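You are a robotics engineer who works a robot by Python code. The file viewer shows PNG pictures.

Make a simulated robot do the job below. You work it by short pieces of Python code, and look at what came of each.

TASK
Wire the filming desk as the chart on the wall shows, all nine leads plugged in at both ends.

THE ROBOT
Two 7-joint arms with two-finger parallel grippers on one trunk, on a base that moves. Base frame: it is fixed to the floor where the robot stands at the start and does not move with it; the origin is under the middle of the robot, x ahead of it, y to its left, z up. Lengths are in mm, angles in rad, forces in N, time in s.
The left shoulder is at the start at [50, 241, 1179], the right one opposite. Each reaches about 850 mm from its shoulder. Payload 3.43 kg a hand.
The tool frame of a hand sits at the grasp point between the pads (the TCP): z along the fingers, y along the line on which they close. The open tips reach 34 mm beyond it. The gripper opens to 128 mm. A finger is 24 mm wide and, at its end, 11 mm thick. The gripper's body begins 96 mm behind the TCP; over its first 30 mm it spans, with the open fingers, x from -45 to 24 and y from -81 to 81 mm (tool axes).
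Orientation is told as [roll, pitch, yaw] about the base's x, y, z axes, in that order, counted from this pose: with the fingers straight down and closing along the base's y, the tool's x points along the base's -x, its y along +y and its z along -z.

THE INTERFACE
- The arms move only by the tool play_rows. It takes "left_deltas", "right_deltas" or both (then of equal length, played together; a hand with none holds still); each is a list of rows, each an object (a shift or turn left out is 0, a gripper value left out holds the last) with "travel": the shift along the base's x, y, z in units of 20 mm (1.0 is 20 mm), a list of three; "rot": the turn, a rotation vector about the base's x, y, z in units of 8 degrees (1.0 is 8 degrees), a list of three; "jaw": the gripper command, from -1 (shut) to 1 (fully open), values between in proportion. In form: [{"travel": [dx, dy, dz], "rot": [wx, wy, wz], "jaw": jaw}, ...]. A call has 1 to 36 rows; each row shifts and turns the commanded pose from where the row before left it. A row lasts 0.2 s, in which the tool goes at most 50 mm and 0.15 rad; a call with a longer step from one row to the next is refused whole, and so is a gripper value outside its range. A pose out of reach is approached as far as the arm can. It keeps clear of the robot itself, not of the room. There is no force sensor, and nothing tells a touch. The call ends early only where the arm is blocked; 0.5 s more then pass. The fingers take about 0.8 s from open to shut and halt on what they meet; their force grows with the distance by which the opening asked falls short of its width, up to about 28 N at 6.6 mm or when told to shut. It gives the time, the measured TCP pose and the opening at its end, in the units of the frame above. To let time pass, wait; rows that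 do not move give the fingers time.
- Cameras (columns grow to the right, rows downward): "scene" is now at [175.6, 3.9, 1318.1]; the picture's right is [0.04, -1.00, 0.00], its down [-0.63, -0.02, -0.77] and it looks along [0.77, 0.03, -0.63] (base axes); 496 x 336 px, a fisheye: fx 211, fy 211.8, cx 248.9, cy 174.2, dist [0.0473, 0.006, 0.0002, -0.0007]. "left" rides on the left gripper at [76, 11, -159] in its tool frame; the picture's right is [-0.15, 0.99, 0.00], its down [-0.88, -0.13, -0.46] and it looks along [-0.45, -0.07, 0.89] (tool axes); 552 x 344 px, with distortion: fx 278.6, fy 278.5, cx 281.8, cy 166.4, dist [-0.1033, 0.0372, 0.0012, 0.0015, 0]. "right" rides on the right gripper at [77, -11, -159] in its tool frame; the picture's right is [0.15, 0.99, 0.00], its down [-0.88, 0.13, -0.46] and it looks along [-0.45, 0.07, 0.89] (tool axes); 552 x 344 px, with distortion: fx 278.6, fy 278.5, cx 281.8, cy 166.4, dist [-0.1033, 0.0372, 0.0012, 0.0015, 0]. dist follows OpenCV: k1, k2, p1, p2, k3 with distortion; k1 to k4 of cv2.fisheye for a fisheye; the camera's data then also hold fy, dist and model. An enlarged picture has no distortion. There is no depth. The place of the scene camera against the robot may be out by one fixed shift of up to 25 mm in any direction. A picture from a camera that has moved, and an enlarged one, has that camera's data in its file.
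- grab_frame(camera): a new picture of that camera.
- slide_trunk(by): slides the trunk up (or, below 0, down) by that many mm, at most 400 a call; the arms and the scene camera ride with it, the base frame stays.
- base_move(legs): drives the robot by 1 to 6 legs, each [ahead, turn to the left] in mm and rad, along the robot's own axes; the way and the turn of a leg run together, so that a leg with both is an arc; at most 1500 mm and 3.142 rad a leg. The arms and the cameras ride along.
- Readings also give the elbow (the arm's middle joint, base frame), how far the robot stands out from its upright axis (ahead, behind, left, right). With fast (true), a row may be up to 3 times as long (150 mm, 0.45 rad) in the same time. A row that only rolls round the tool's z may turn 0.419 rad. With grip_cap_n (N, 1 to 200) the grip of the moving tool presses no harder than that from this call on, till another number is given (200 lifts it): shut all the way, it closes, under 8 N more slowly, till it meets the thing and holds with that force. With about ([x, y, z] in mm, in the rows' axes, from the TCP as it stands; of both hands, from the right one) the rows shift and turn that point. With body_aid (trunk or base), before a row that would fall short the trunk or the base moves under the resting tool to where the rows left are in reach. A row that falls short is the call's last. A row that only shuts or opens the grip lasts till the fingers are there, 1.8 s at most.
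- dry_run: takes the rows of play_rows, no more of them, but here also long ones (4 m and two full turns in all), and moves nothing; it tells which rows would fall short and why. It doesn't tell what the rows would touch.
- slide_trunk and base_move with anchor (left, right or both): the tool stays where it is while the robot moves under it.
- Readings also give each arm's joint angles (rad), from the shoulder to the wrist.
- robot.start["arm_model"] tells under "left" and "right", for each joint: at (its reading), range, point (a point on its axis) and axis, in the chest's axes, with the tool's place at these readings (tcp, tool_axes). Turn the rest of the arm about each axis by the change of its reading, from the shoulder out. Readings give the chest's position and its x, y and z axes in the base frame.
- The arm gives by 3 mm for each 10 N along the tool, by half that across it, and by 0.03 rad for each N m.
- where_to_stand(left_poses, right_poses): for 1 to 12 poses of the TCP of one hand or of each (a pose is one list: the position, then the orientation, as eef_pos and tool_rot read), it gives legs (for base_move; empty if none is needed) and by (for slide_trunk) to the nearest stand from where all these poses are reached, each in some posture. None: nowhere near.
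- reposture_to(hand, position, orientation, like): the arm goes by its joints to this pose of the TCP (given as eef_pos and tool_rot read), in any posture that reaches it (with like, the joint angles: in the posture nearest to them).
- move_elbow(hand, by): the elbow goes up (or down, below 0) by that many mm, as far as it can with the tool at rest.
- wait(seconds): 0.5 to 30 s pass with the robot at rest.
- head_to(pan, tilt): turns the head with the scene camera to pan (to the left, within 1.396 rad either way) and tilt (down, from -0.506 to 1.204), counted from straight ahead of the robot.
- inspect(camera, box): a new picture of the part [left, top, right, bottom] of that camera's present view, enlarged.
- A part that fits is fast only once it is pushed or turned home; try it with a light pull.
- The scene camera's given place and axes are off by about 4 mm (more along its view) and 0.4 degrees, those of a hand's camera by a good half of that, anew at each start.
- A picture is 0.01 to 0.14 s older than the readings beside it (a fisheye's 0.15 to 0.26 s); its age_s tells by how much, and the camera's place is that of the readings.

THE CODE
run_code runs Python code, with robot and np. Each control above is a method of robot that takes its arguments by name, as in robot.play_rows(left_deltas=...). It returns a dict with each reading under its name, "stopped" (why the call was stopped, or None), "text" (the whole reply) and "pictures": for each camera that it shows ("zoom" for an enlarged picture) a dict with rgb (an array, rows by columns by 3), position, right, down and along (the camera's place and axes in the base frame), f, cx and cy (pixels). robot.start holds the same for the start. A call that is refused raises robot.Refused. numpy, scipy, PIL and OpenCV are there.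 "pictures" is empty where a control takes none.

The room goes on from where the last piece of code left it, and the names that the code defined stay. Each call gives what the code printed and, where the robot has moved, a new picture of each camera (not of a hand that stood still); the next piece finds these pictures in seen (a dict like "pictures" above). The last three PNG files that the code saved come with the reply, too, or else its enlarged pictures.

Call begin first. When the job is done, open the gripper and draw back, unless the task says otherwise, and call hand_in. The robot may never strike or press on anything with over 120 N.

Request:
begin()

```text
The code runs in /workdir/runs/start0.
clock: 0.0
left_eef_pos: [419.3, 135.9, 1208.9]
left_tool_rot: [0.001, 0.0, 0.003]
left_gripper_width: 128.2
left_joint angles: [2.042, 0.513, -1.351, 1.536, -1.136, 2.011, -1.972]
left_elbow: [297.4, 377.5, 1312.5]
right_eef_pos: [377.0, -227.9, 1208.7]
right_tool_rot: [-0.001, 0.0, -0.002]
right_gripper_width: 128.1
right_joint angles: [-0.447, 2.416, 0.97, 1.749, 2.365, -1.696, 0.822]
right_elbow: [164.1, -434.3, 1394.3]
trunk travel left (down, up): [-350.0, 51.0]
robot x, y, heading: [-0.9, -2.2, -0.0]
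stands out: [464.0, 280.0, 444.0, 508.0]
chest position: [-0.4, 0.1, 1178.8]
chest axes: [[1.0, 0.0, 0.0], [0.0, 1.0, 0.0], [0.0, 0.0, 1.0]]
head pan, tilt: [0.037, 0.686]
at 0 s; pictures: scene, right, left
```

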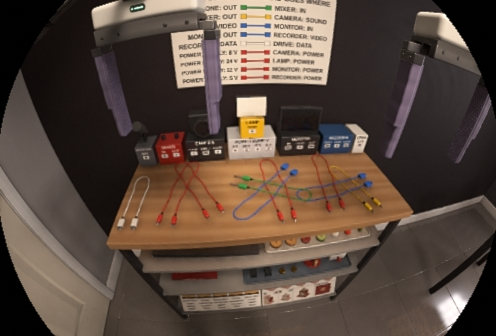

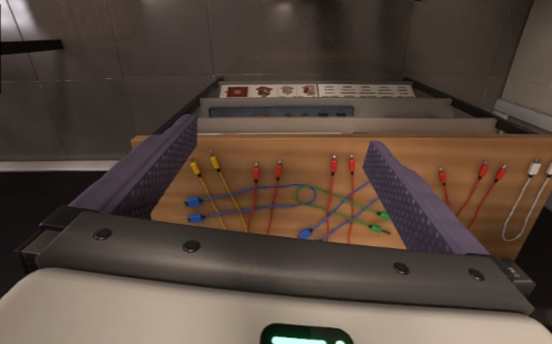

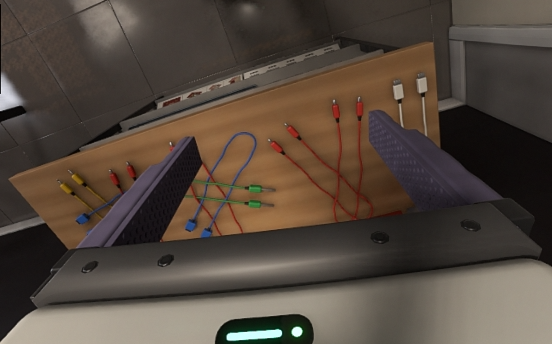

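```python
from PIL import Image
import cv2, time, json
print(robot.start.keys())
print(robot.start["arm_model"])
print({k:v for k,v in robot.start['pictures']['scene'].items() if k!='rgb'})
for i,b in enumerate([[160,0,350,100],[125,90,255,175],[245,90,375,175]]):
    r=robot.inspect(camera='scene',box=b)
    print(r['text'])
    z=r['pictures']['zoom']; print(z['rgb'].shape)
    Image.fromarray(z['rgb']).save(f'z{i}.png')
```

```text
dict_keys(['stopped', 'text', 'clock', 'left_eef_pos', 'left_tool_rot', 'left_gripper_width', 'left_joint angles', 'left_elbow', 'right_eef_pos', 'right_tool_rot', 'right_gripper_width', 'right_joint angles', 'right_elbow', 'trunk travel left (down, up)', 'robot x, y, heading', 'stands out', 'chest position', 'chest axes', 'head pan, tilt', 'pictures', 'arm_model'])
{'left': {'at': [2.04221, 0.51278, -1.35071, 1.53624, -1.13586, 2.00992, -1.9724], 'range': [[-1.15192, 2.96706], [-0.40143, 2.56563], [-2.56563, 2.56563], [0.03491, 2.51327], [-2.86234, 2.86234], [-2.00713, 2.00713], [-3.00197, 3.00197]], 'point': [[50.0, 176.8, 0.0], [50.0, 241.2, 0.0], [122.2, 286.8, 36.8], [297.2, 376.2, 130.9], [346.5, 306.7, 179.4], [418.7, 136.7, 266.2], [418.7, 136.7, 211.2]], 'axis': [[0.0, -1.0, 0.0], [-0.4542, 0.0, 0.8909], [-0.7763, -0.4906, -0.3958], [0.5387, -0.1903, -0.8208], [-0.3539, 0.8329, -0.4254], [0.9203, 0.3911, 0.0001], [-0.0002, 0.0002, 1.0]], 'slides': [False, False, False, False, False, False, False], 'tcp': [418.7, 136.7, 30.2], 'tool_axes': [[-1.0, -0.0002, -0.0002], [-0.0002, 1.0, -0.0002], [0.0002, -0.0002, -1.0]]}, 'right': {'at': [-0.44593, 2.41501, 0.9704, 1.74952, 2.36562, -1.69716, 0.82135], 'range': [[-1.15192, 2.96706], [-0.40143, 2.56563], [-2.56563, 2.56563], [0.03491, 2.51327], [-2.86234, 2.86234], [-2.00713, 2.00713], [-3.00197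, 3.00197]], 'point': [[50.0, -176.7, 0.0], [50.0, -241.1, 0.0], [80.0, -302.9, 62.7], [164.9, -434.8, 214.1], [238.9, -376.0, 240.4], [377.0, -228.1, 266.3], [377.0, -228.1, 211.3]], 'axis': [[0.0, -1.0, 0.0], [-0.9022, 0.0, 0.4313], [0.3224, -0.6643, 0.6743], [-0.5825, 0.4223, 0.6945], [0.677, 0.725, 0.1269], [0.7309, -0.6825, 0.0004], [0.0009, 0.0004, -1.0]], 'slides': [False, False, False, False, False, False, False], 'tcp': [377.2, -228.1, 30.3], 'tool_axes': [[-1.0, 0.0017, -0.0009], [0.0017, 1.0, 0.0004], [0.0009, 0.0004, -1.0]]}}
{'position': array([ 175.6,    3.9, 1318.1]), 'right': array([ 0.0374, -0.9993,  0.    ]), 'down': array([-0.6335, -0.0237, -0.7734]), 'along': array([ 0.7728,  0.0289, -0.6339]), 'f': 211.0, 'cx': 248.9, 'cy': 174.2, 'fy': 211.8, 'dist': array([ 0.0473,  0.006 ,  0.0002, -0.0007]), 'model': 'fisheye', 'age_s': 0.202}
1.94 times; it has an f, cx and cy of its own
(496, 496, 3)
3.28 times; it has an f, cx and cy of its own
(496, 496, 3)
3.26 times; it has an f, cx and cy of its own
(496, 496, 3)
at 0 s; pictures: z0.png, z1.png, z2.png
```

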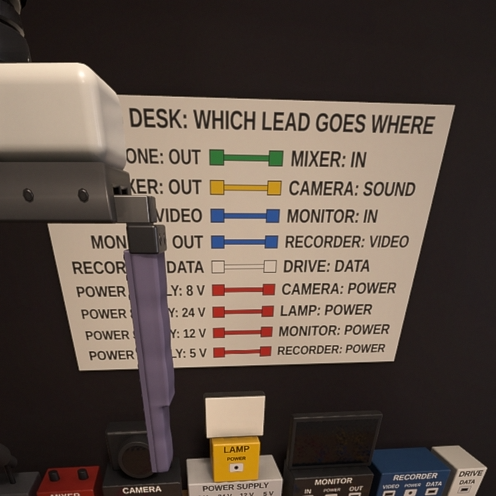

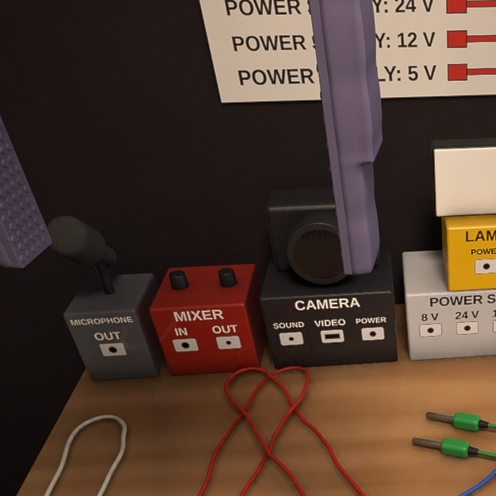

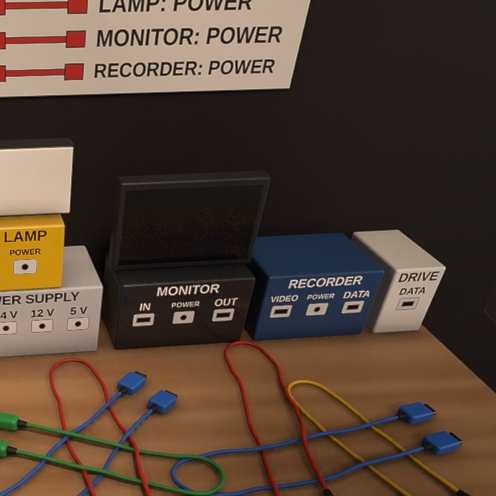

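```python
lib = r'''
import numpy as np, cv2, time, pickle
from PIL import Image, ImageDraw
from scipy.spatial.transform import Rotation as Ro
np.set_printoptions(precision=2,suppress=True,linewidth=150)
R0=np.diag([-1.,1.,-1.])
def rpy2R(rpy): return Ro.from_euler('xyz',rpy).as_matrix()@R0
def R2rpy(R): return Ro.from_matrix(R@R0.T).as_euler('xyz')
def camR(p): return np.array([p['right'],p['down'],p['along']],float).T
def Kof(p): return np.array([[p['f'],0,p['cx']],[0,p.get('fy',p['f']),p['cy']],[0,0,1.]])
def ray(p,uv):
    uv=np.array(uv,float).reshape(-1,1,2); K=Kof(p)
    if p.get('model')=='fisheye': n=cv2.fisheye.undistortPoints(uv,K,np.array(p['dist'],float))
    elif p.get('dist') is not None: n=cv2.undistortPointsIter(uv,K,np.array(p['dist'],float),None,None,(3,50,1e-9))
    else: n=cv2.undistortPoints(uv,K,None)
    n=n.reshape(-1,2); d=np.c_[n,np.ones(len(n))]@camR(p).T
    d/=np.linalg.norm(d,axis=1)[:,None]
    return d[0] if len(d)==1 else d
def proj(p,X):
    X=np.array(X,float).reshape(-1,3); Xc=(X-p['position'])@camR(p); K=Kof(p)
    if p.get('model')=='fisheye': u,_=cv2.fisheye.projectPoints(Xc.reshape(-1,1,3),np.zeros(3),np.zeros(3),K,np.array(p['dist'],float))
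    else: u,_=cv2.projectPoints(Xc,np.zeros(3),np.zeros(3),K,np.array(p['dist'],float) if p.get('dist') is not None else None)
    u=u.reshape(-1,2); return u[0] if len(u)==1 else u
def hit(p,uv,val,ax=2):
    d=np.atleast_2d(ray(p,uv)); o=np.array(p['position'],float); t=(val-o[ax])/d[:,ax]
    X=o+d*t[:,None]; return X[0] if len(X)==1 else X
def tri(*obs):
    A=np.zeros((3,3));b=np.zeros(3);L=[]
    for p,uv in obs:
        d=ray(p,uv);o=np.array(p['position'],float);M=np.eye(3)-np.outer(d,d);A+=M;b+=M@o;L.append((M,o))
    X=np.linalg.solve(A,b); return X,np.array([np.linalg.norm(M@(X-o)) for M,o in L])
def save(p,name,scale=1):
    im=Image.fromarray(p['rgb'] if isinstance(p,dict) else p)
    if scale!=1: im=im.resize((int(im.width*scale),int(im.height*scale)),Image.LANCZOS)
    im.save(name)
'''
open('lib.py','w').write(lib); exec(lib)
S=robot.start['pictures']
print(tri((S['scene'],(245,178)),(S['left'],(256,203)),(S['right'],(376,229))))
print(tri((S['scene'],(241,186)),(S['left'],(256,189)),(S['right'],(386,216))))
print(tri((S['scene'],(121,223)),(S['left'],(421,85)),(S['right'],(550,168))))
print(tri((S['scene'],(107,247)),(S['left'],(434,42))))
print(tri((S['scene'],(412,213)),(S['left'],(9,177)),(S['right'],(131,138))))
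```

```text
(array([679.1 ,  37.06, 877.96]), array([8.85, 9.6 , 3.52]))
(array([639.4 ,  46.14, 881.52]), array([7.38, 6.73, 3.44]))
(array([473.82, 375.02, 875.13]), array([7.87, 7.26, 6.46]))
(array([399.8 , 394.51, 871.14]), array([4.08, 4.08]))
(array([ 537.63, -503.38,  868.71]), array([6.84, 6.33, 3.56]))
at 0 s; pictures: none, as the robot has not moved
```

```python
lib2 = r'''
ST={}
def upd(r):
    for k,v in r.items():
        if k not in('pictures','text','arm_model'): ST[k]=v
    return r
def pose(h): return np.array(ST[h+'_eef_pos'],float), rpy2R(ST[h+'_tool_rot'])
def mkrows(p0,Ra,p1,Rb,step=30,rstep=0.12,jaw=None,n=None):
    d=np.array(p1,float)-p0; w=Ro.from_matrix(Rb@Ra.T).as_rotvec()
    if n is None: n=max(1,int(np.ceil(max(np.linalg.norm(d)/step,np.linalg.norm(w)/rstep))))
    rows=[]
    for i in range(n):
        r={'travel':list(map(float,d/n/20)),'rot':list(map(float,w/n/np.radians(8)))}
        if jaw is not None: r['jaw']=float(jaw)
        rows.append(r)
    return rows
def jw(mm): return float(np.clip(mm/64.-1,-1,1))
def play(h,rows,**kw):
    r=None
    for i in range(0,len(rows),36):
        r=upd(robot.play_rows(**{h+'_deltas':rows[i:i+36]},**kw))
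        if r['stopped']: print('STOPPED',r['stopped']); break
    return r
def show(h):
    p,R=pose(h); print(h,p,np.round(np.degrees(ST[h+'_tool_rot']),1),'w',ST[h+'_gripper_width'],'q',np.array(ST[h+'_joint angles']),'el',ST[h+'_elbow'])
'''
open('lib2.py','w').write(lib2); exec(lib2)
upd(robot.start)
p,R=pose('left')
r=play('left',mkrows(p,R,[380,330,1209],R))
print(r['text']); print(r['pictures'].keys())
r=robot.inspect(camera='scene',box=[165,0,345,95]); save(r['pictures']['zoom'],'z0.png',1.5)
```

```text
clock: 1.9
left_eef_pos: [378.4, 329.9, 1208.7]
left_tool_rot: [-0.004, 0.0, 0.0]
left_gripper_width: 128.2
left_joint angles: [2.519, 1.019, -1.925, 1.702, -1.021, 1.965, -2.435]
left_elbow: [160.4, 495.9, 1321.7]
right_eef_pos: [377.2, -227.8, 1208.5]
right_tool_rot: [-0.001, 0.0, -0.002]
right_gripper_width: 128.1
right_joint angles: [-0.445, 2.416, 0.97, 1.749, 2.365, -1.698, 0.82]
right_elbow: [164.1, -434.3, 1394.3]
left joints allow a turn about the tool's z of: [0.524, -5.585]
trunk travel left (down, up): [-350.0, 51.0]
robot x, y, heading: [-0.9, -2.2, -0.0]
stands out: [427.0, 280.0, 564.0, 508.0]
chest position: [-0.2, 0.1, 1178.6]
chest axes: [[1.0, 0.0, -0.0003], [0.0, 1.0, 0.0], [0.0003, 0.0, 1.0]]
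head pan, tilt: [0.037, 0.686]
dict_keys([])
at 2 s; pictures: scene, left, z0.png
```

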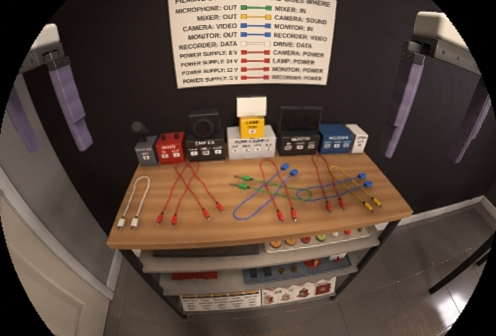

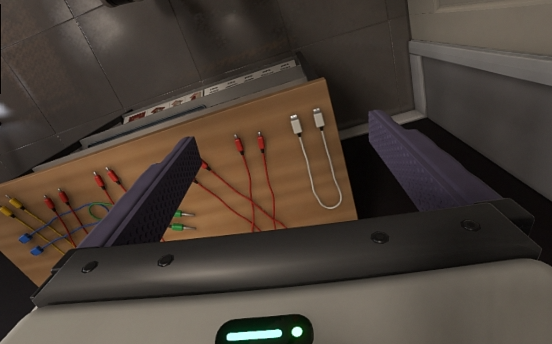

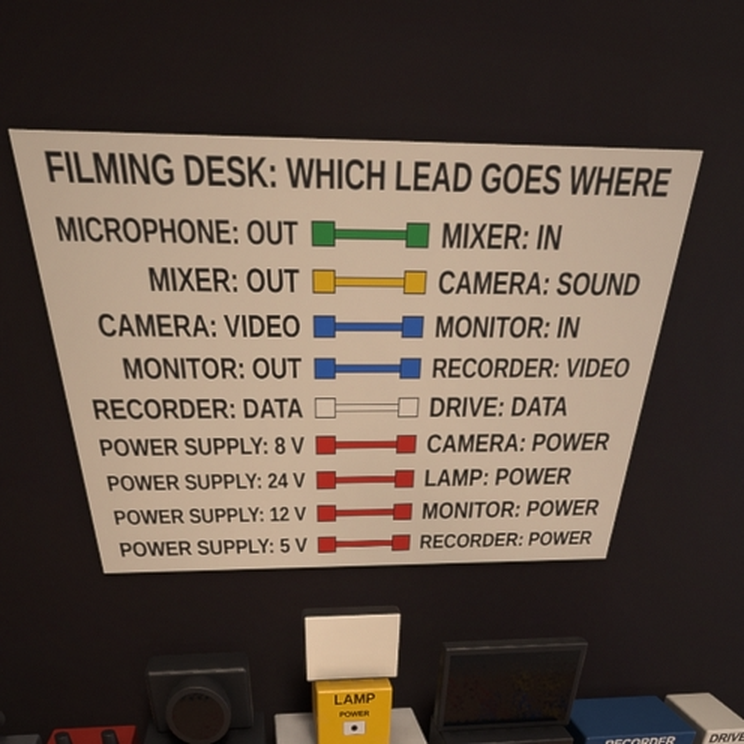

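```python
Z=[]
for i,b in enumerate([[110,145,230,245],[220,140,320,235],[295,135,395,230]]):
    r=robot.inspect(camera='scene',box=b); Z.append(r['pictures']['zoom']); save(Z[-1],f'z{i}.png',1.6)
print({k:v for k,v in Z[0].items() if k!='rgb'})
```

```text
{'position': array([ 175.9,    3.9, 1317.8]), 'right': array([ 0.04, -1.  ,  0.  ]), 'down': array([-0.63, -0.02, -0.77]), 'along': array([ 0.77,  0.03, -0.63]), 'f': 717.0, 'cx': 560.3, 'cy': 162.5, 'age_s': 0.199}
at 2 s; pictures: z0.png, z1.png, z2.png
```

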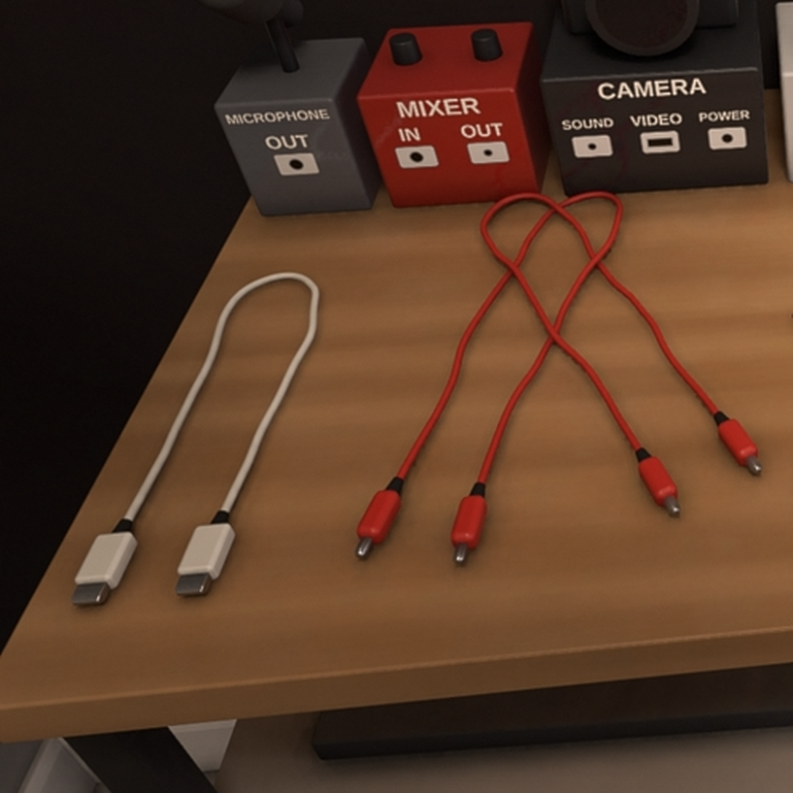

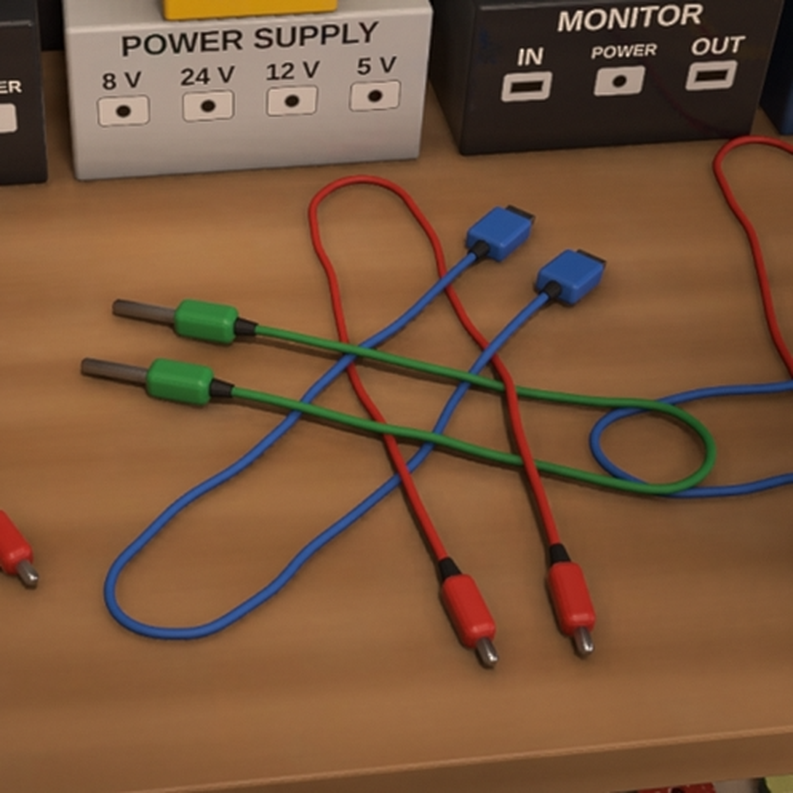

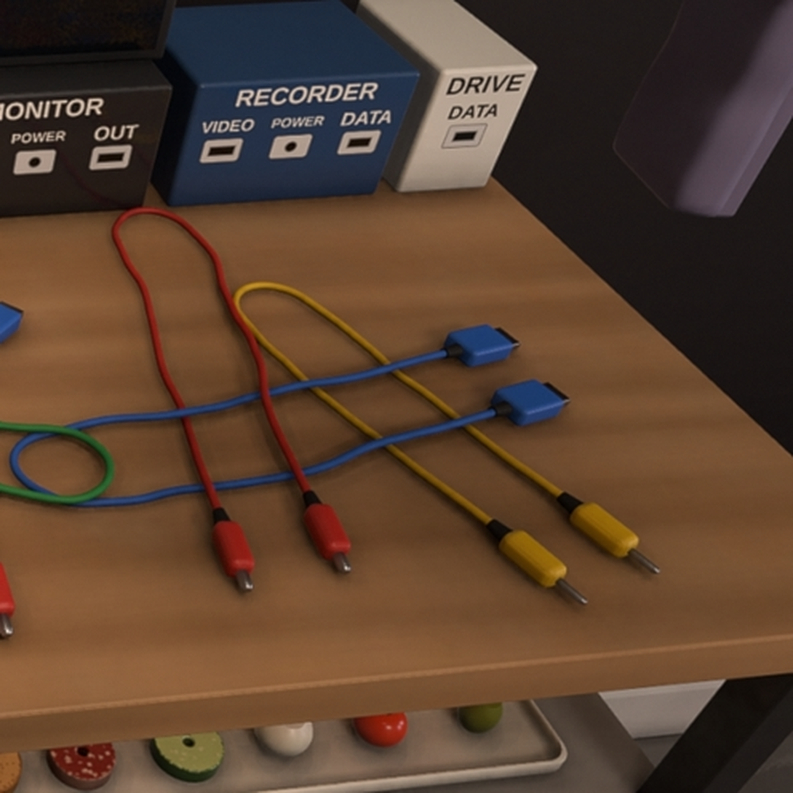

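```python
lib3=r'''
def ortho(pics,z,xr,yr,s=1.0,Rd=np.eye(3),grid=50,bright=1.0):
    # picture up = +x, picture left = +y
    xs=np.arange(xr[1],xr[0],-1/s); ys=np.arange(yr[1],yr[0],-1/s)
    X,Y=np.meshgrid(xs,ys,indexing='ij'); P=np.c_[X.ravel(),Y.ravel(),np.full(X.size,z)]@Rd.T
    out=np.zeros(X.shape+(3,),np.uint8); best=np.full(X.shape,-1e9)
    for p in pics:
        uv=proj(p,P).astype(np.float32); H,W=p['rgb'].shape[:2]
        u=uv[:,0].reshape(X.shape); v=uv[:,1].reshape(X.shape)
        im=cv2.remap(p['rgb'],u,v,cv2.INTER_CUBIC)
        sc=np.minimum(np.minimum(u,W-1-u),np.minimum(v,H-1-v)); front=(((P-p['position'])@p['along'])>0).reshape(X.shape)
        m=(sc>0)&(sc>best)&front; out[m]=im[m]; best[m]=sc[m]
    out=np.clip(out*float(bright),0,255).astype(np.uint8)
    if grid:
        for x in np.arange(np.ceil(xr[0]/grid)*grid,xr[1],grid):
            r=int(round((xr[1]-x)*s)); cv2.putText(out,str(int(x)),(0,r+4),0,0.4,(255,255,255),1)
            for y in np.arange(np.ceil(yr[0]/grid)*grid,yr[1],grid):
                c=int(round((yr[1]-y)*s)); cv2.drawMarker(out,(c,r),(255,255,255),cv2.MARKER_CROSS,5,1)
        for y in np.arange(np.ceil(yr[0]/grid)*grid,yr[1],grid):
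            c=int(round((yr[1]-y)*s)); cv2.putText(out,str(int(y)),(c-14,12),0,0.4,(255,255,255),1)
    return out
'''
open('lib3.py','w').write(lib3); exec(lib3)
save(ortho(Z,872,(380,900),(-540,480),1.4),'o.png')
def L(p,pts):
    P=hit(p,np.array(pts)/1.6,872); return np.linalg.norm(np.diff(P,axis=0),axis=1).sum()
print('white',L(Z[0],[(125,525),(210,365),(225,310),(255,280),(290,274),(315,290),(312,335),(260,440),(222,515)]))
print('red',L(Z[0],[(398,482),(452,380),(465,335),(515,265),(540,220),(580,197),(612,195),(620,220),(600,258),(560,320),(515,395),(480,485)]))
print('red3',L(Z[1],[(445,560),(390,440),(345,355),(330,270),(314,220),(325,190),(365,178),(405,195),(435,245),(450,300),(505,370),(525,470),(556,545)]))
print('green',L(Z[1],[(255,330),(500,388),(660,405),(705,430),(712,460),(690,486),(640,487),(430,438),(232,392)]))
print('blue',L(Z[1],[(475,258),(400,325),(345,360),(250,455),(180,505),(110,580),(120,620),(180,635),(270,595),(305,552),(420,460),(470,380),(545,295)]))
print('yellow',L(Z[2],[(490,522),(380,440),(265,345),(237,305),(250,287),(285,288),(390,365),(560,497)]))
print('red4',L(Z[2],[(218,508),(185,420),(160,365),(145,290),(116,235),(135,212),(175,218),(215,255),(230,305),(260,355),(268,410),(307,492)]))
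```

```text
white 396.8268719365001
red 515.8008852448221
red3 504.88212187464
green 410.1861832448864
blue 531.4882676785132
yellow 388.9990637362286
red4 499.2143663097671
at 2 s; pictures: o.png
```

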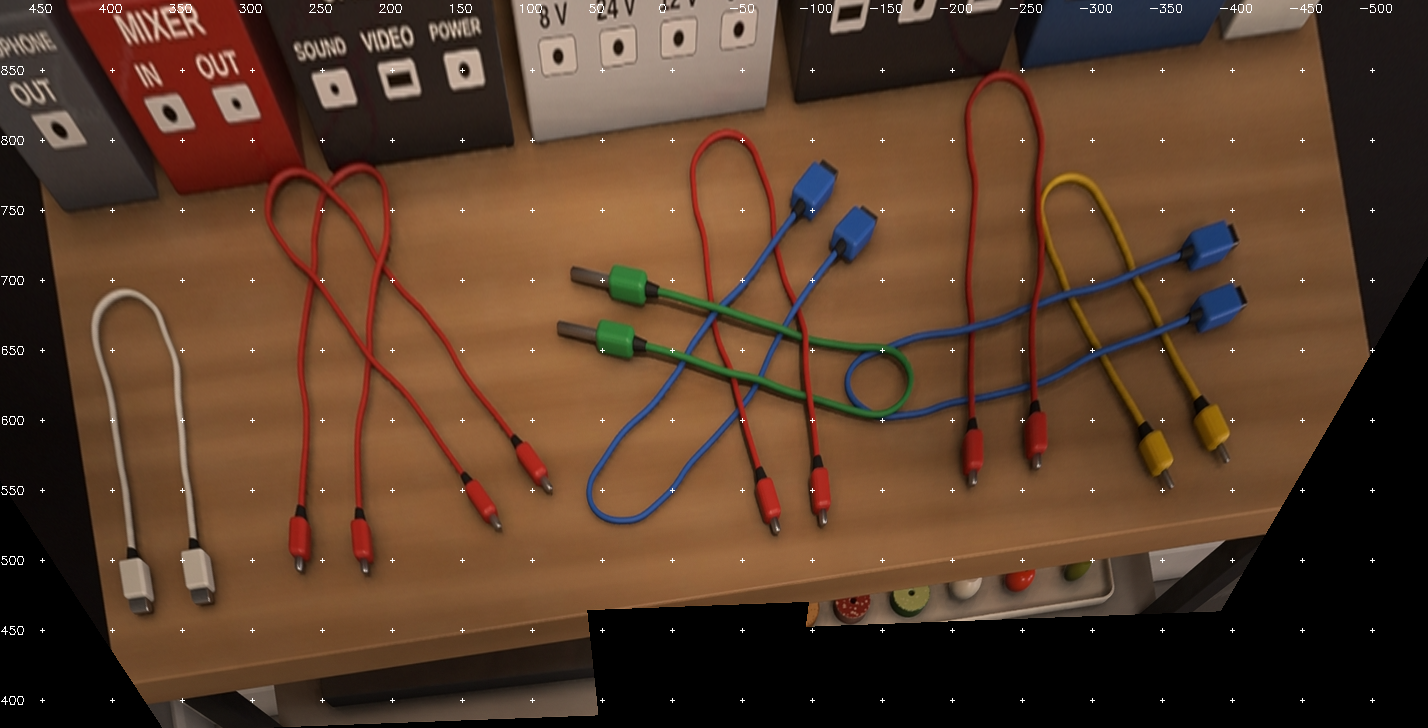

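```python
r=upd(robot.head_to(pan=0.0,tilt=1.2)); 
p=robot.grab_frame(camera='scene')['pictures']['scene']; save(p,'a.png',2)
print({k:v for k,v in p.items() if k!='rgb'})
Rd=Ro.from_euler('z',8.7,degrees=True).as_matrix()
def rpyT(yaw,tilt): return Ro.from_euler('z',yaw,degrees=True).as_matrix()@Ro.from_euler('y',-tilt,degrees=True).as_matrix()@R0
print(rpyT(0,30))
for y in (380,200,0):
  P=Rd@[780,y,940]
  print(y,robot.where_to_stand(left_poses=[list(map(float,P))+list(map(float,R2rpy(rpyT(8.7,30))))])['text'])
```

```text
{'position': array([ 135.5,   -0.1, 1273. ]), 'right': array([-0., -1.,  0.]), 'down': array([-0.93,  0.  , -0.36]), 'along': array([ 0.36, -0.  , -0.93]), 'f': 211.0, 'cx': 248.9, 'cy': 174.2, 'fy': 211.8, 'dist': array([ 0.05,  0.01,  0.  , -0.  ]), 'model': 'fisheye', 'age_s': 0.203}
[[-0.87  0.    0.5 ]
 [ 0.    1.    0.  ]
 [-0.5   0.   -0.87]]
380 legs: [[150.0, 0.0]]
by: 0.0
200 legs: [[150.0, 0.0]]
by: 0.0
0 legs: [[150.0, 0.0]]
by: 0.0
at 3 s; pictures: scene, a.png
```

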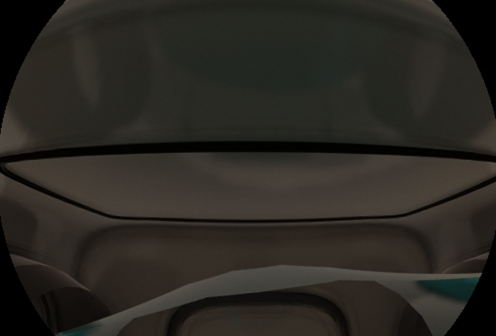

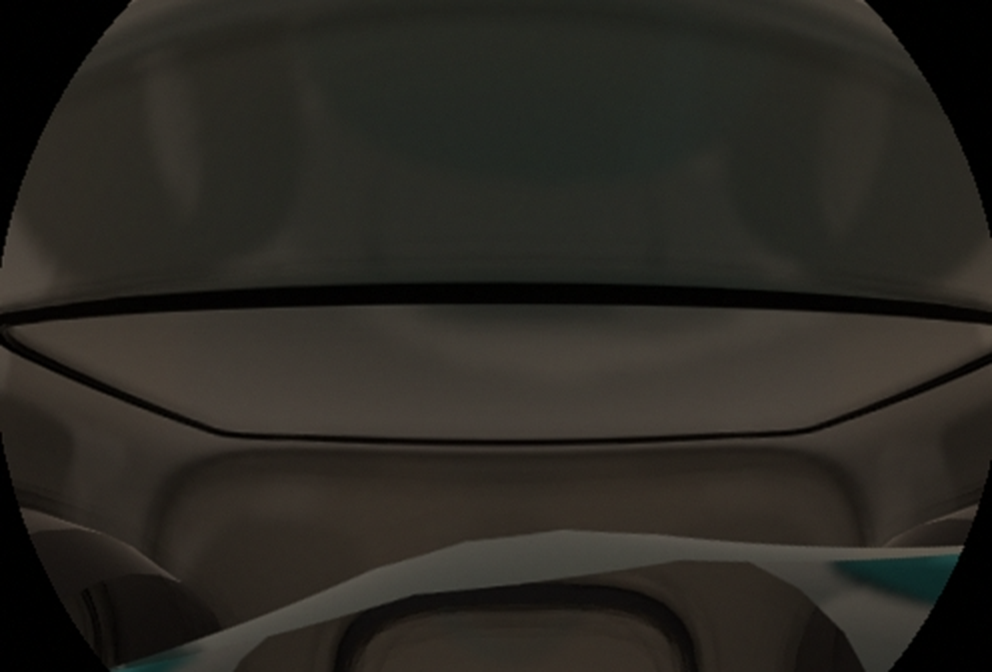

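```python
r=upd(robot.head_to(pan=0.0,tilt=0.8))
pl,Rl=pose('left'); pr,Rr=pose('right')
a=mkrows(pl,Rl,[190,400,1120],Rl,n=10); b=mkrows(pr,Rr,[190,-400,1120],Rr,n=10)
print(robot.dry_run(left_deltas=a,right_deltas=b)['text'])
```

```text
left hand would fall short: row 6, 7, 8, 9, 10 (row 6: joint 1, 6 at its end (1 is at the shoulder); short by 17.0 mm and 0.0 rad; another posture of the arm reaches the last pose; with body_aid the robot looks for a place from which the rows are in reach)
at 5 s; pictures: scene
```

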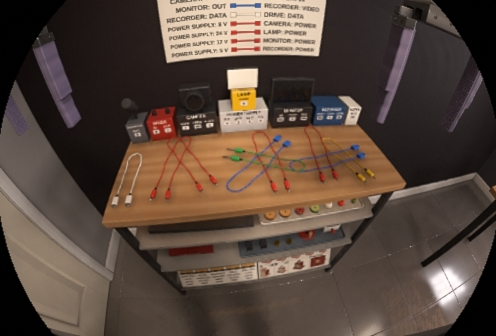

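```python
lib4=r'''
from scipy.optimize import least_squares
AM=robot.start['arm_model']
def _rot(a,t):
    K=np.array([[0,-a[2],a[1]],[a[2],0,-a[0]],[-a[1],a[0],0]]); return np.eye(3)+np.sin(t)*K+(1-np.cos(t))*K@K
_A={h:dict(at=np.array(AM[h]['at']),pt=np.array(AM[h]['point']),ax=np.array(AM[h]['axis'])/np.linalg.norm(AM[h]['axis'],axis=1)[:,None],tcp=np.array(AM[h]['tcp']),R=np.array(AM[h]['tool_axes']).T,rg=np.array(AM[h]['range'])) for h in('left','right')}
def fk(h,q,full=False):
    m=_A[h]; R=np.eye(3); t=np.zeros(3); pts=[];axs=[]
    for i in range(7):
        pts.append(R@m['pt'][i]+t); axs.append(R@m['ax'][i])
        Ri=_rot(m['ax'][i],q[i]-m['at'][i]); t=t+R@(m['pt'][i]-Ri@m['pt'][i]); R=R@Ri
    p=R@m['tcp']+t; Rt=R@m['R']
    return (p,Rt,np.array(pts),np.array(axs)) if full else (p,Rt)
def chest(): return np.array(ST['chest position'],float), np.array(ST['chest axes'],float).T
def ikc(h,p,R,q0,iters=150,center=0.15,qref=None):
    rg=_A[h]['rg']; q=np.clip(np.array(q0,float),rg[:,0],rg[:,1])
    for it in range(iters):
        pp,RR,pts,axs=fk(h,q,True)
        e=np.r_[(p-pp)/300,Ro.from_matrix(R@RR.T).as_rotvec()]
        J=np.vstack([np.cross(axs,pp-pts).T/300,axs.T])
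        Ji=J.T@np.linalg.inv(J@J.T+1e-4*np.eye(6))
        g=np.exp(-(q-rg[:,0])/0.2)-np.exp(-(rg[:,1]-q)/0.2)
        c=center if it<iters-15 else 0
        dq=Ji@e+(np.eye(7)-Ji@J)@(c*g)
        n=np.abs(dq).max()
        if n>0.3: dq*=0.3/n
        q=np.clip(q+dq,rg[:,0],rg[:,1])
        if n<2e-4 and np.linalg.norm(e)<1e-3: break
    pp,RR=fk(h,q); err=np.linalg.norm(np.r_[(p-pp),300*Ro.from_matrix(R@RR.T).as_rotvec()])
    return q,err,np.minimum(q-rg[:,0],rg[:,1]-q).min()
def ikall(h,p,R,n=14,seed=0):
    rs=np.random.RandomState(seed); rg=_A[h]['rg']; out=[]
    for i in range(n):
        q,e,m=ikc(h,p,R,rs.uniform(rg[:,0],rg[:,1]),iters=90)
        if e<1.5 and not any(np.abs(q-o[1]).max()<0.4 for o in out): out.append((m,q))
    return sorted(out,key=lambda x:-x[0])
def rpyT(yaw,tilt): return Ro.from_euler('z',yaw,degrees=True).as_matrix()@Ro.from_euler('y',-tilt,degrees=True).as_matrix()@R0
'''
open('lib4.py','w').write(lib4); exec(lib4)
print(fk('left',ST['left_joint angles']), ST['left_eef_pos'])
t=time.time()
# desk-aligned, base 140 closer; chest z=1179
for name,P,R in [('ins y380',[640,380,945],rpyT(0,25)),('ins y0',[640,0,945],rpyT(0,25)),('ins y-100',[640,-100,945],rpyT(0,25)),('ins vert y200',[645,200,949],rpyT(0,0)),
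   ('pick v',[400,200,905],rpyT(180,0)),('pick t',[410,200,905],rpyT(180,25)),('pick t y0',[410,0,905],rpyT(180,25)),('pick t90',[450,0,905],rpyT(90,25)),('pick t-90',[450,0,905],rpyT(-90,25))]:
    print(name)
    for m,q in ikall('left',np.array(P)-[0,0,1179],R): print('   ',round(m,2),q,fk('left',q,True)[2][3])
print(time.time()-t)
```

```text
(array([378.67, 329.89,  30.3 ]), array([[-1.,  0., -0.],
       [ 0.,  1., -0.],
       [ 0., -0., -1.]])) [379.2, 330.5, 1208.6]
ins y380
    0.63 [ 1.16  0.83 -0.94  1.3   1.07 -1.38  0.34] [256.24 459.95 -77.99]
    0.35 [ 0.89  0.52 -0.25  1.3   0.57 -1.66  0.07] [ 272.54  390.94 -156.58]
    0.3 [ 1.69  0.9  -1.84  1.3  -1.63  1.03 -2.7 ] [256.88 471.97  20.31]
    0.25 [ 1.33  0.89 -1.25  1.3  -1.91  1.25 -2.75] [254.59 470.87 -43.14]
    0.2 [ 1.1  -0.2   0.83  1.3  -0.59 -1.65 -0.7 ] [ 329.19  194.95 -127.99]
    0.17 [ 1.92 -0.23  2.23  1.3   1.46  0.89  2.08] [341.08 184.92  92.57]
    0.16 [ 1.16 -0.25  0.94  1.3   2.44  1.61  2.38] [ 333.66  181.57 -111.56]
    0.16 [ 1.9  -0.25  2.2   1.3  -1.65 -0.92 -1.06] [341.87 181.38  87.74]
ins y0
    0.46 [ 1.45  0.06 -1.42  1.06 -2.11  1.39 -2.13] [358.62 239.13 -34.85]
    0.43 [ 1.71  0.03 -1.91  1.06 -1.67  1.13 -2.04] [358.15 232.1   37.84]
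    0.33 [ 1.16 -0.07 -0.87  1.06  0.49 -1.62  0.78] [ 338.06  203.61 -109.9 ]
ins y-100
    0.07 [ 1.51 -0.34 -1.5   0.55 -2.02  1.3  -2.2 ] [335.56 120.17 -16.62]
    0.05 [ 1.41 -0.36 -1.2   0.55  0.79 -1.38  0.88] [331.51 115.65 -38.19]
ins vert y200
    0.33 [ 1.48  0.2  -1.21  0.57  1.24 -1.68  0.34] [357.13 282.87 -20.03]
    0.22 [ 1.55  0.21 -1.46  0.57 -1.67  1.61 -2.78] [357.24 286.49  -4.41]
    0.18 [ 1.34 -0.22  0.55  0.57 -0.6  -1.82 -0.09] [350.57 183.45 -52.79]
    0.09 [ 1.43 -0.31  1.    0.57 -1.05 -1.73 -0.18] [348.95 163.06 -31.49]
    0.06 [ 1.48 -0.33  1.19  0.57  1.91  1.68  2.94] [348.48 157.79 -20.45]
    0.06 [ 1.69 -0.33  1.96  0.57  1.22  1.48  2.94] [348.02 157.97  26.94]
pick v
    0.48 [ 1.81  0.83 -1.98  2.04 -1.53  1.29  1.17] [268.36 457.62  44.16]
    0.48 [ 1.48  0.88 -1.59  2.04  1.48 -1.52 -1.98] [262.38 466.89 -20.68]
    0.42 [ 1.37  0.87 -1.46  2.04 -1.71  1.59  1.15] [260.07 466.19 -41.47]
pick t
    0.49 [ 1.75  0.61 -2.03  1.54 -1.07  1.52  0.8 ] [311.79 403.87  38.4 ]
    0.42 [ 1.67  0.64 -1.91  1.54  2.   -1.58 -2.31] [309.92 410.05  20.03]
pick t y0
    0.47 [ 1.7   0.07 -1.98  1.22 -0.91  1.46  1.  ] [358.94 243.41  31.89]
    0.42 [ 1.57  0.11 -1.77  1.22  2.03 -1.59 -2.07] [360.24 255.09  -4.88]
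pick t90
    0.23 [ 1.68 -0.17 -1.94  1.18 -1.43  1.68 -0.27] [351.27 170.65  26.93]
pick t-90
    0.51 [ 1.01  0.41 -1.04  1.72  1.28 -1.5  -0.45] [ 302.69  347.41 -146.07]
    0.36 [ 1.83  0.4  -2.1   1.72 -1.15  0.73  2.64] [334.46 347.35  65.42]
13.110295534133911
at 5 s; pictures: none, as the robot has not moved
```

```python
for h,s in(('left',1),('right',-1)):
  for P,R in (([210,s*420,1000],rpyT(0,0)),([640,s*200,945],rpyT(0,25)),([410,s*200,905],rpyT(180,25))):
    print(h,P)
    for m,q in ikall(h,np.array(P)-[0,0,1179],R,n=20): print('   ',round(m,2),q,fk(h,q,True)[2][3])
```

```text
left [210, 420, 1000]
    0.07 [ 1.36  2.04 -1.17  2.44 -1.35  1.63 -2.72] [-70.55 525.49  33.42]
    0.06 [ 1.63 -0.34  1.36  2.44  1.36  1.67  1.03] [347.55 154.87  21.82]
    0.05 [ 1.68 -0.35  1.4   2.44 -1.8  -1.63 -2.1 ] [345.59 152.44  34.82]
    0.02 [-0.97  1.14  1.38  2.44  1.69 -1.99  0.49] [-40.51 530.61 -67.18]
    0.02 [-0.96  1.14  1.37  2.44 -1.45  1.99 -2.65] [-40.29 530.59 -67.56]
left [640, 200, 945]
    0.67 [ 1.41  0.59 -1.38  1.4   1.11 -1.34  0.81] [315.06 398.32 -39.06]
    0.65 [ 1.75  0.57 -1.92  1.4  -1.72  1.06 -2.23] [317.9  392.82  41.3 ]
    0.59 [ 1.31  0.57 -1.21  1.4  -2.13  1.42 -2.37] [313.54 392.43 -64.38]
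    0.42 [ 1.1   0.46 -0.85  1.4   0.76 -1.59  0.63] [ 309.03  365.26 -118.24]
    0.2 [ 0.85  0.02 -0.16  1.4   0.09 -1.81  0.16] [ 295.96  244.63 -189.63]
    0.0 [ 0.9  -0.4   0.38  1.4   2.62  1.71  2.86] [ 287.11  126.96 -164.91]
left [410, 200, 905]
    0.49 [ 1.75  0.61 -2.03  1.54 -1.07  1.52  0.8 ] [311.79 403.87  38.4 ]
    0.42 [ 1.67  0.64 -1.91  1.54  2.   -1.58 -2.31] [309.92 410.05  20.03]
right [210, -420, 1000]
    0.07 [ 1.36  2.04 -1.17  2.44 -1.35  1.63 -2.72] [ -70.7  -525.49   33.44]
    0.06 [ 1.63 -0.34  1.36  2.44  1.36  1.67  1.03] [ 347.72 -154.85   22.03]
    0.05 [ 1.68 -0.35  1.4   2.44 -1.8  -1.63 -2.11] [ 345.73 -152.51   35.46]
    0.02 [-0.97  1.14  1.38  2.44  1.69 -1.99  0.49] [ -40.48 -530.69  -67.16]
    0.02 [-0.96  1.14  1.38  2.44 -1.45  1.99 -2.65] [ -40.42 -530.61  -67.58]
right [640, -200, 945]
    0.67 [ 1.41  0.59 -1.38  1.4   1.11 -1.34  0.81] [ 315.14 -398.37  -39.13]
    0.65 [ 1.75  0.57 -1.92  1.4  -1.72  1.06 -2.23] [ 317.93 -392.96   41.38]
    0.59 [ 1.31  0.57 -1.21  1.4  -2.13  1.42 -2.37] [ 313.55 -392.59  -64.46]
    0.42 [ 1.1   0.46 -0.85  1.4   0.76 -1.59  0.63] [ 309.12 -365.38 -118.21]
    0.2 [ 0.85  0.02 -0.16  1.4   0.09 -1.81  0.16] [ 296.03 -244.56 -189.78]
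    0.0 [ 0.9  -0.4   0.38  1.4   2.62  1.71  2.86] [ 287.11 -126.8  -165.15]
right [410, -200, 905]
    0.49 [ 1.75  0.61 -2.03  1.54 -1.07  1.52  0.8 ] [ 311.84 -403.94   38.5 ]
    0.42 [ 1.67  0.64 -1.91  1.54  2.   -1.58 -2.31] [ 310.04 -410.03   20.08]
at 5 s; pictures: none, as the robot has not moved
```

```python
QB=np.array([1.5,0.7,-1.4,1.8,1.3,-1.4,0.5])
def repost(h,P,R,like=QB,center=0.15):
    c,Rc=chest(); q,e,m=ikc(h,Rc.T@(np.array(P,float)-c),Rc.T@R,like,center=center)
    print('ik',q,round(e,2),round(m,2))
    r=upd(robot.reposture_to(hand=h,position=list(map(float,P)),orientation=list(map(float,R2rpy(R))),like=list(map(float,q))))
    if r['stopped']: print('STOPPED',r['stopped'])
    show(h); return r
for h,s in(('left',1),('right',-1)):
    try: repost(h,[470,s*300,1100],rpyT(0,25))
    except robot.Refused as e: print(e)
print(ST)
```

```text
ik [ 2.    1.16 -1.61  2.04  1.55 -1.53  0.88] 0.0 0.47
left [ 470.9  299.2 1101.1] [ -0.2 -24.8   0.1] w 128.2 q [ 1.98  1.16 -1.57  2.04  1.55 -1.56  0.87] el [182.6, 518.4, 1233.4]
ik [ 2.01  1.16 -1.61  2.03  1.56 -1.54  0.87] 0.0 0.47
right [ 470.  -299.2 1098.9] [  0.3 -25.2  -0.3] w 128.1 q [ 1.94  1.17 -1.53  2.04  1.54 -1.56  0.88] el [180.5, -518.1, 1228.3]
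{'stopped': None, 'clock': 15.5, 'left_eef_pos': [470.7, 301.0, 1099.8], 'left_tool_rot': [-0.001, -0.432, 0.001], 'left_gripper_width': 128.2, 'left_joint angles': [1.948, 1.162, -1.538, 2.037, 1.543, -1.564, 0.876], 'left_elbow': [184.2, 518.7, 1232.3], 'right_eef_pos': [470.0, -299.2, 1098.9], 'right_tool_rot': [0.005, -0.44, -0.006], 'right_gripper_width': 128.1, 'right_joint angles': [1.941, 1.166, -1.531, 2.044, 1.538, -1.56, 0.883], 'right_elbow': [180.5, -518.1, 1228.3], 'trunk travel left (down, up)': [-350.0, 51.0], 'robot x, y, heading': [-0.9, -2.2, -0.0], 'stands out': [495.0, 280.0, 580.0, 581.0], 'chest position': [-0.6, 0.0, 1177.5], 'chest axes': [[1.0, 0.0, 0.0], [0.0, 1.0, 0.0], [0.0, 0.0, 1.0]], 'head pan, tilt': [-0.002, 0.798], "left joints allow a turn about the tool's z of": [0.524, -5.585]}
at 15 s; pictures: scene, right, left
```

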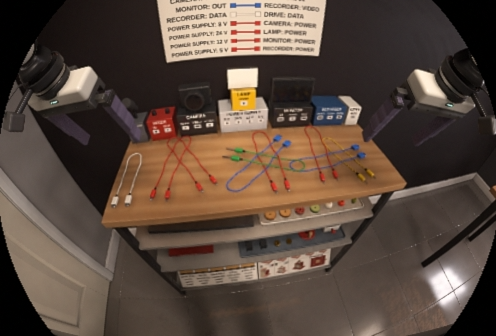

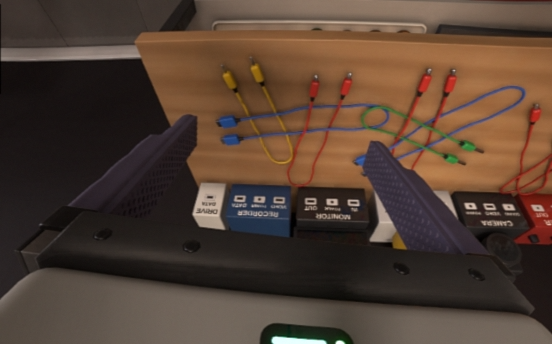

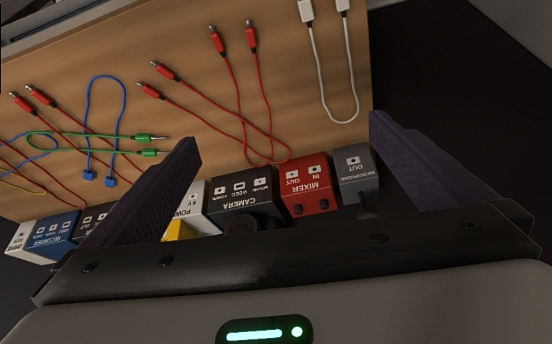

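```python
p,R=pose('right'); rows=mkrows(p,R,[380,-200,1000],rpyT(0,-15))
print(robot.dry_run(right_deltas=rows)['text'])
r=play('right',rows); show('right')
pb=robot.grab_frame(camera='right')['pictures']['right']; save(pb,'a.png',2)
save(ortho([pb],150,(0,700),(-500,400),1.0,bright=1.5),'o.png')
```

```text
every row is in reach
right [ 380.7 -200.6 1000.6] [-0.3 15.6  0.2] w 128.1 q [ 1.74  0.8  -1.63  1.85  1.94 -1.73  1.07] el [277.9, -449.4, 1217.6]
at 17 s; pictures: scene, right, a.png, o.png
```

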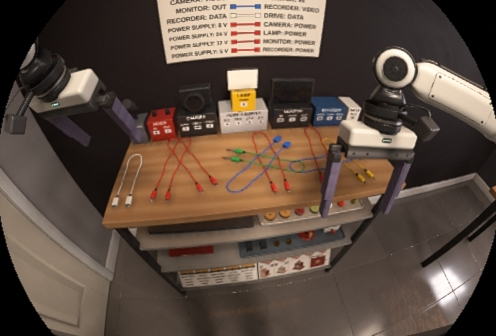

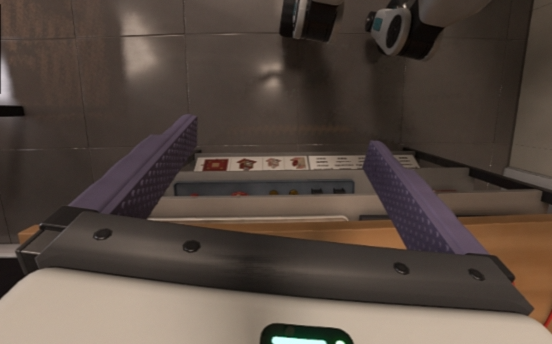

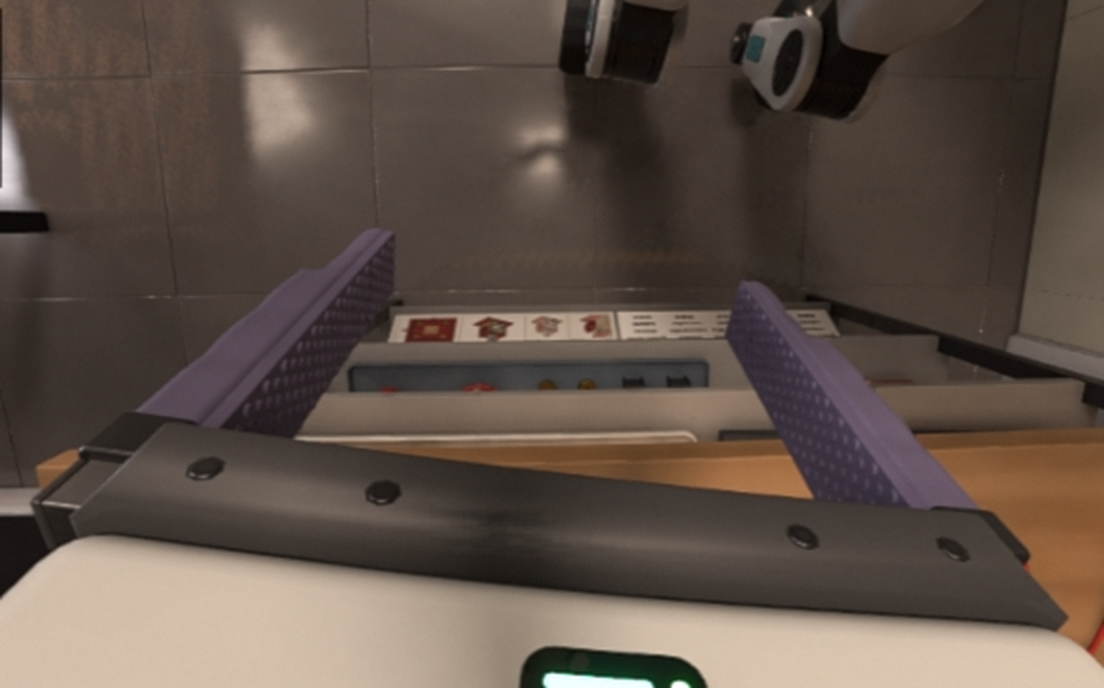

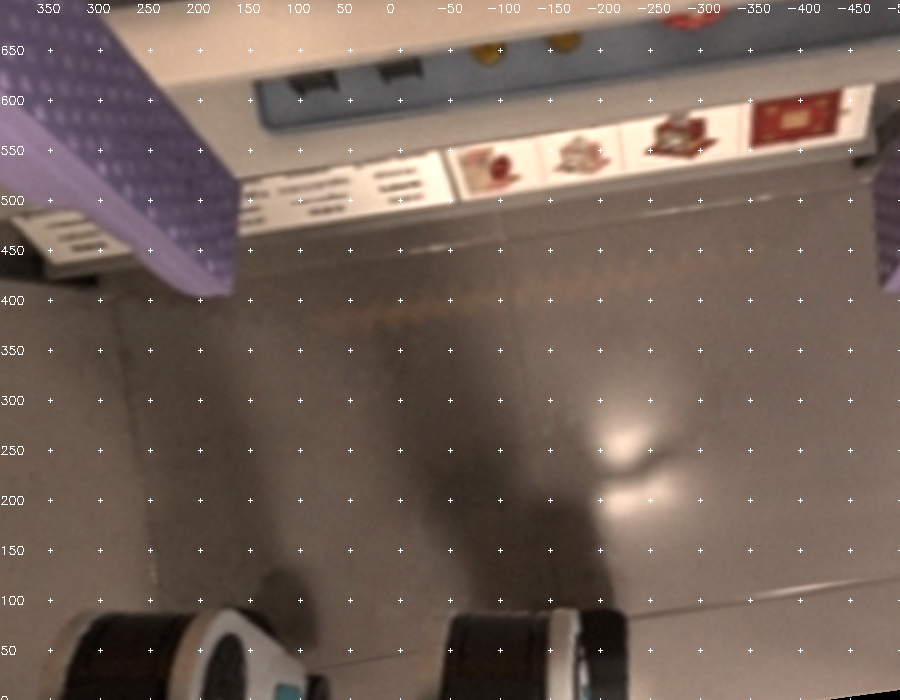

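```python
print(hit(pb,[(510,160),(524,10),(23,110)],0)@Rd)
p,R=pose('right'); r=play('right',mkrows(p,R,[420,-280,1130],rpyT(0,15)))
p,R=pose('left'); r=play('left',mkrows(p,R,[420,280,1130],rpyT(0,15)))
show('left');show('right');print(ST['stands out'])
ims=[]
for pan in(1.1,-1.1):
    upd(robot.head_to(pan=pan,tilt=0.5)); ims.append(robot.grab_frame(camera='scene')['pictures']['scene'])
upd(robot.head_to(pan=0,tilt=0.75))
save(np.hstack([i['rgb'] for i in ims]),'a.png',1.5)
```

```text
[[  537.66   843.23     0.  ]
 [ -110.51   806.41     0.  ]
 [  293.26 -1335.89     0.  ]]
left [ 419.3  279.3 1130.7] [  0.1 -15.5   0.1] w 128.2 q [ 2.02  1.1  -1.47  2.03  1.76 -1.76  0.96] el [192.5, 506.2, 1249.0]
right [ 419.5 -279.5 1131.5] [  0.1 -15.3   0.3] w 128.1 q [ 2.03  1.09 -1.49  2.02  1.76 -1.76  0.95] el [193.1, -504.2, 1252.5]
[441.0, 280.0, 571.0, 571.0]
at 26 s; pictures: scene, right, left, a.png
```

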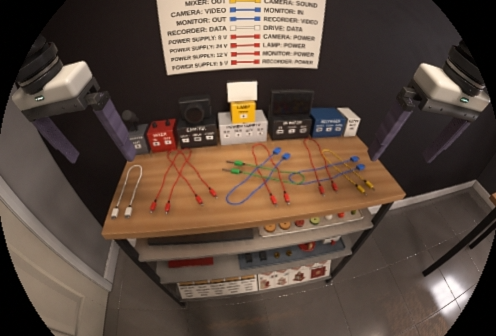

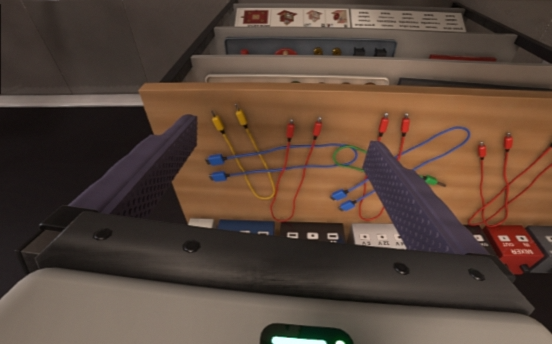

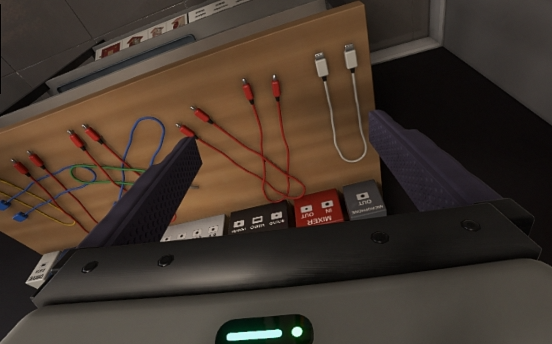

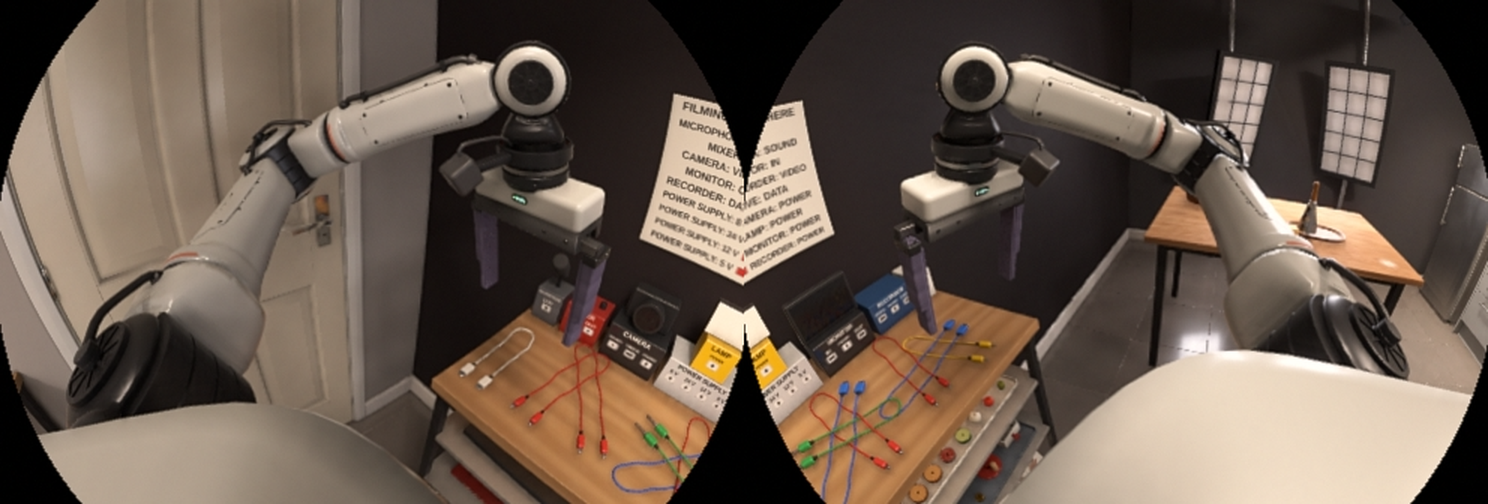

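```python
a=np.arctan2(-125,175); d=float(np.hypot(125,175)); y0=np.radians(8.7)
r=upd(robot.base_move(legs=[[0,float(y0+a)],[d,0],[0,float(-a)]])); print(r['text'])
upd(robot.head_to(pan=0,tilt=0.8))
```

```text
clock: 31.2
left_eef_pos: [566.9, 239.9, 1129.5]
left_tool_rot: [0.005, -0.271, 0.142]
left_gripper_width: 128.2
left_joint angles: [2.012, 1.093, -1.471, 2.03, 1.754, -1.765, 0.956]
left_elbow: [311.1, 433.1, 1250.2]
right_eef_pos: [647.3, -311.9, 1130.6]
right_tool_rot: [0.001, -0.268, 0.144]
right_gripper_width: 128.1
right_joint angles: [2.023, 1.094, -1.48, 2.026, 1.761, -1.758, 0.953]
right_elbow: [456.5, -567.4, 1252.4]
trunk travel left (down, up): [-351.0, 50.0]
robot x, y, heading: [193.4, -97.8, 0.144]
stands out: [440.0, 280.0, 571.0, 571.0]
chest position: [192.0, -96.9, 1178.8]
chest axes: [[0.9898, 0.1424, 0.0], [-0.1424, 0.9898, 0.0], [0.0, 0.0, 1.0]]
head pan, tilt: [-0.002, 0.75]
at 32 s; pictures: scene, right, left
```

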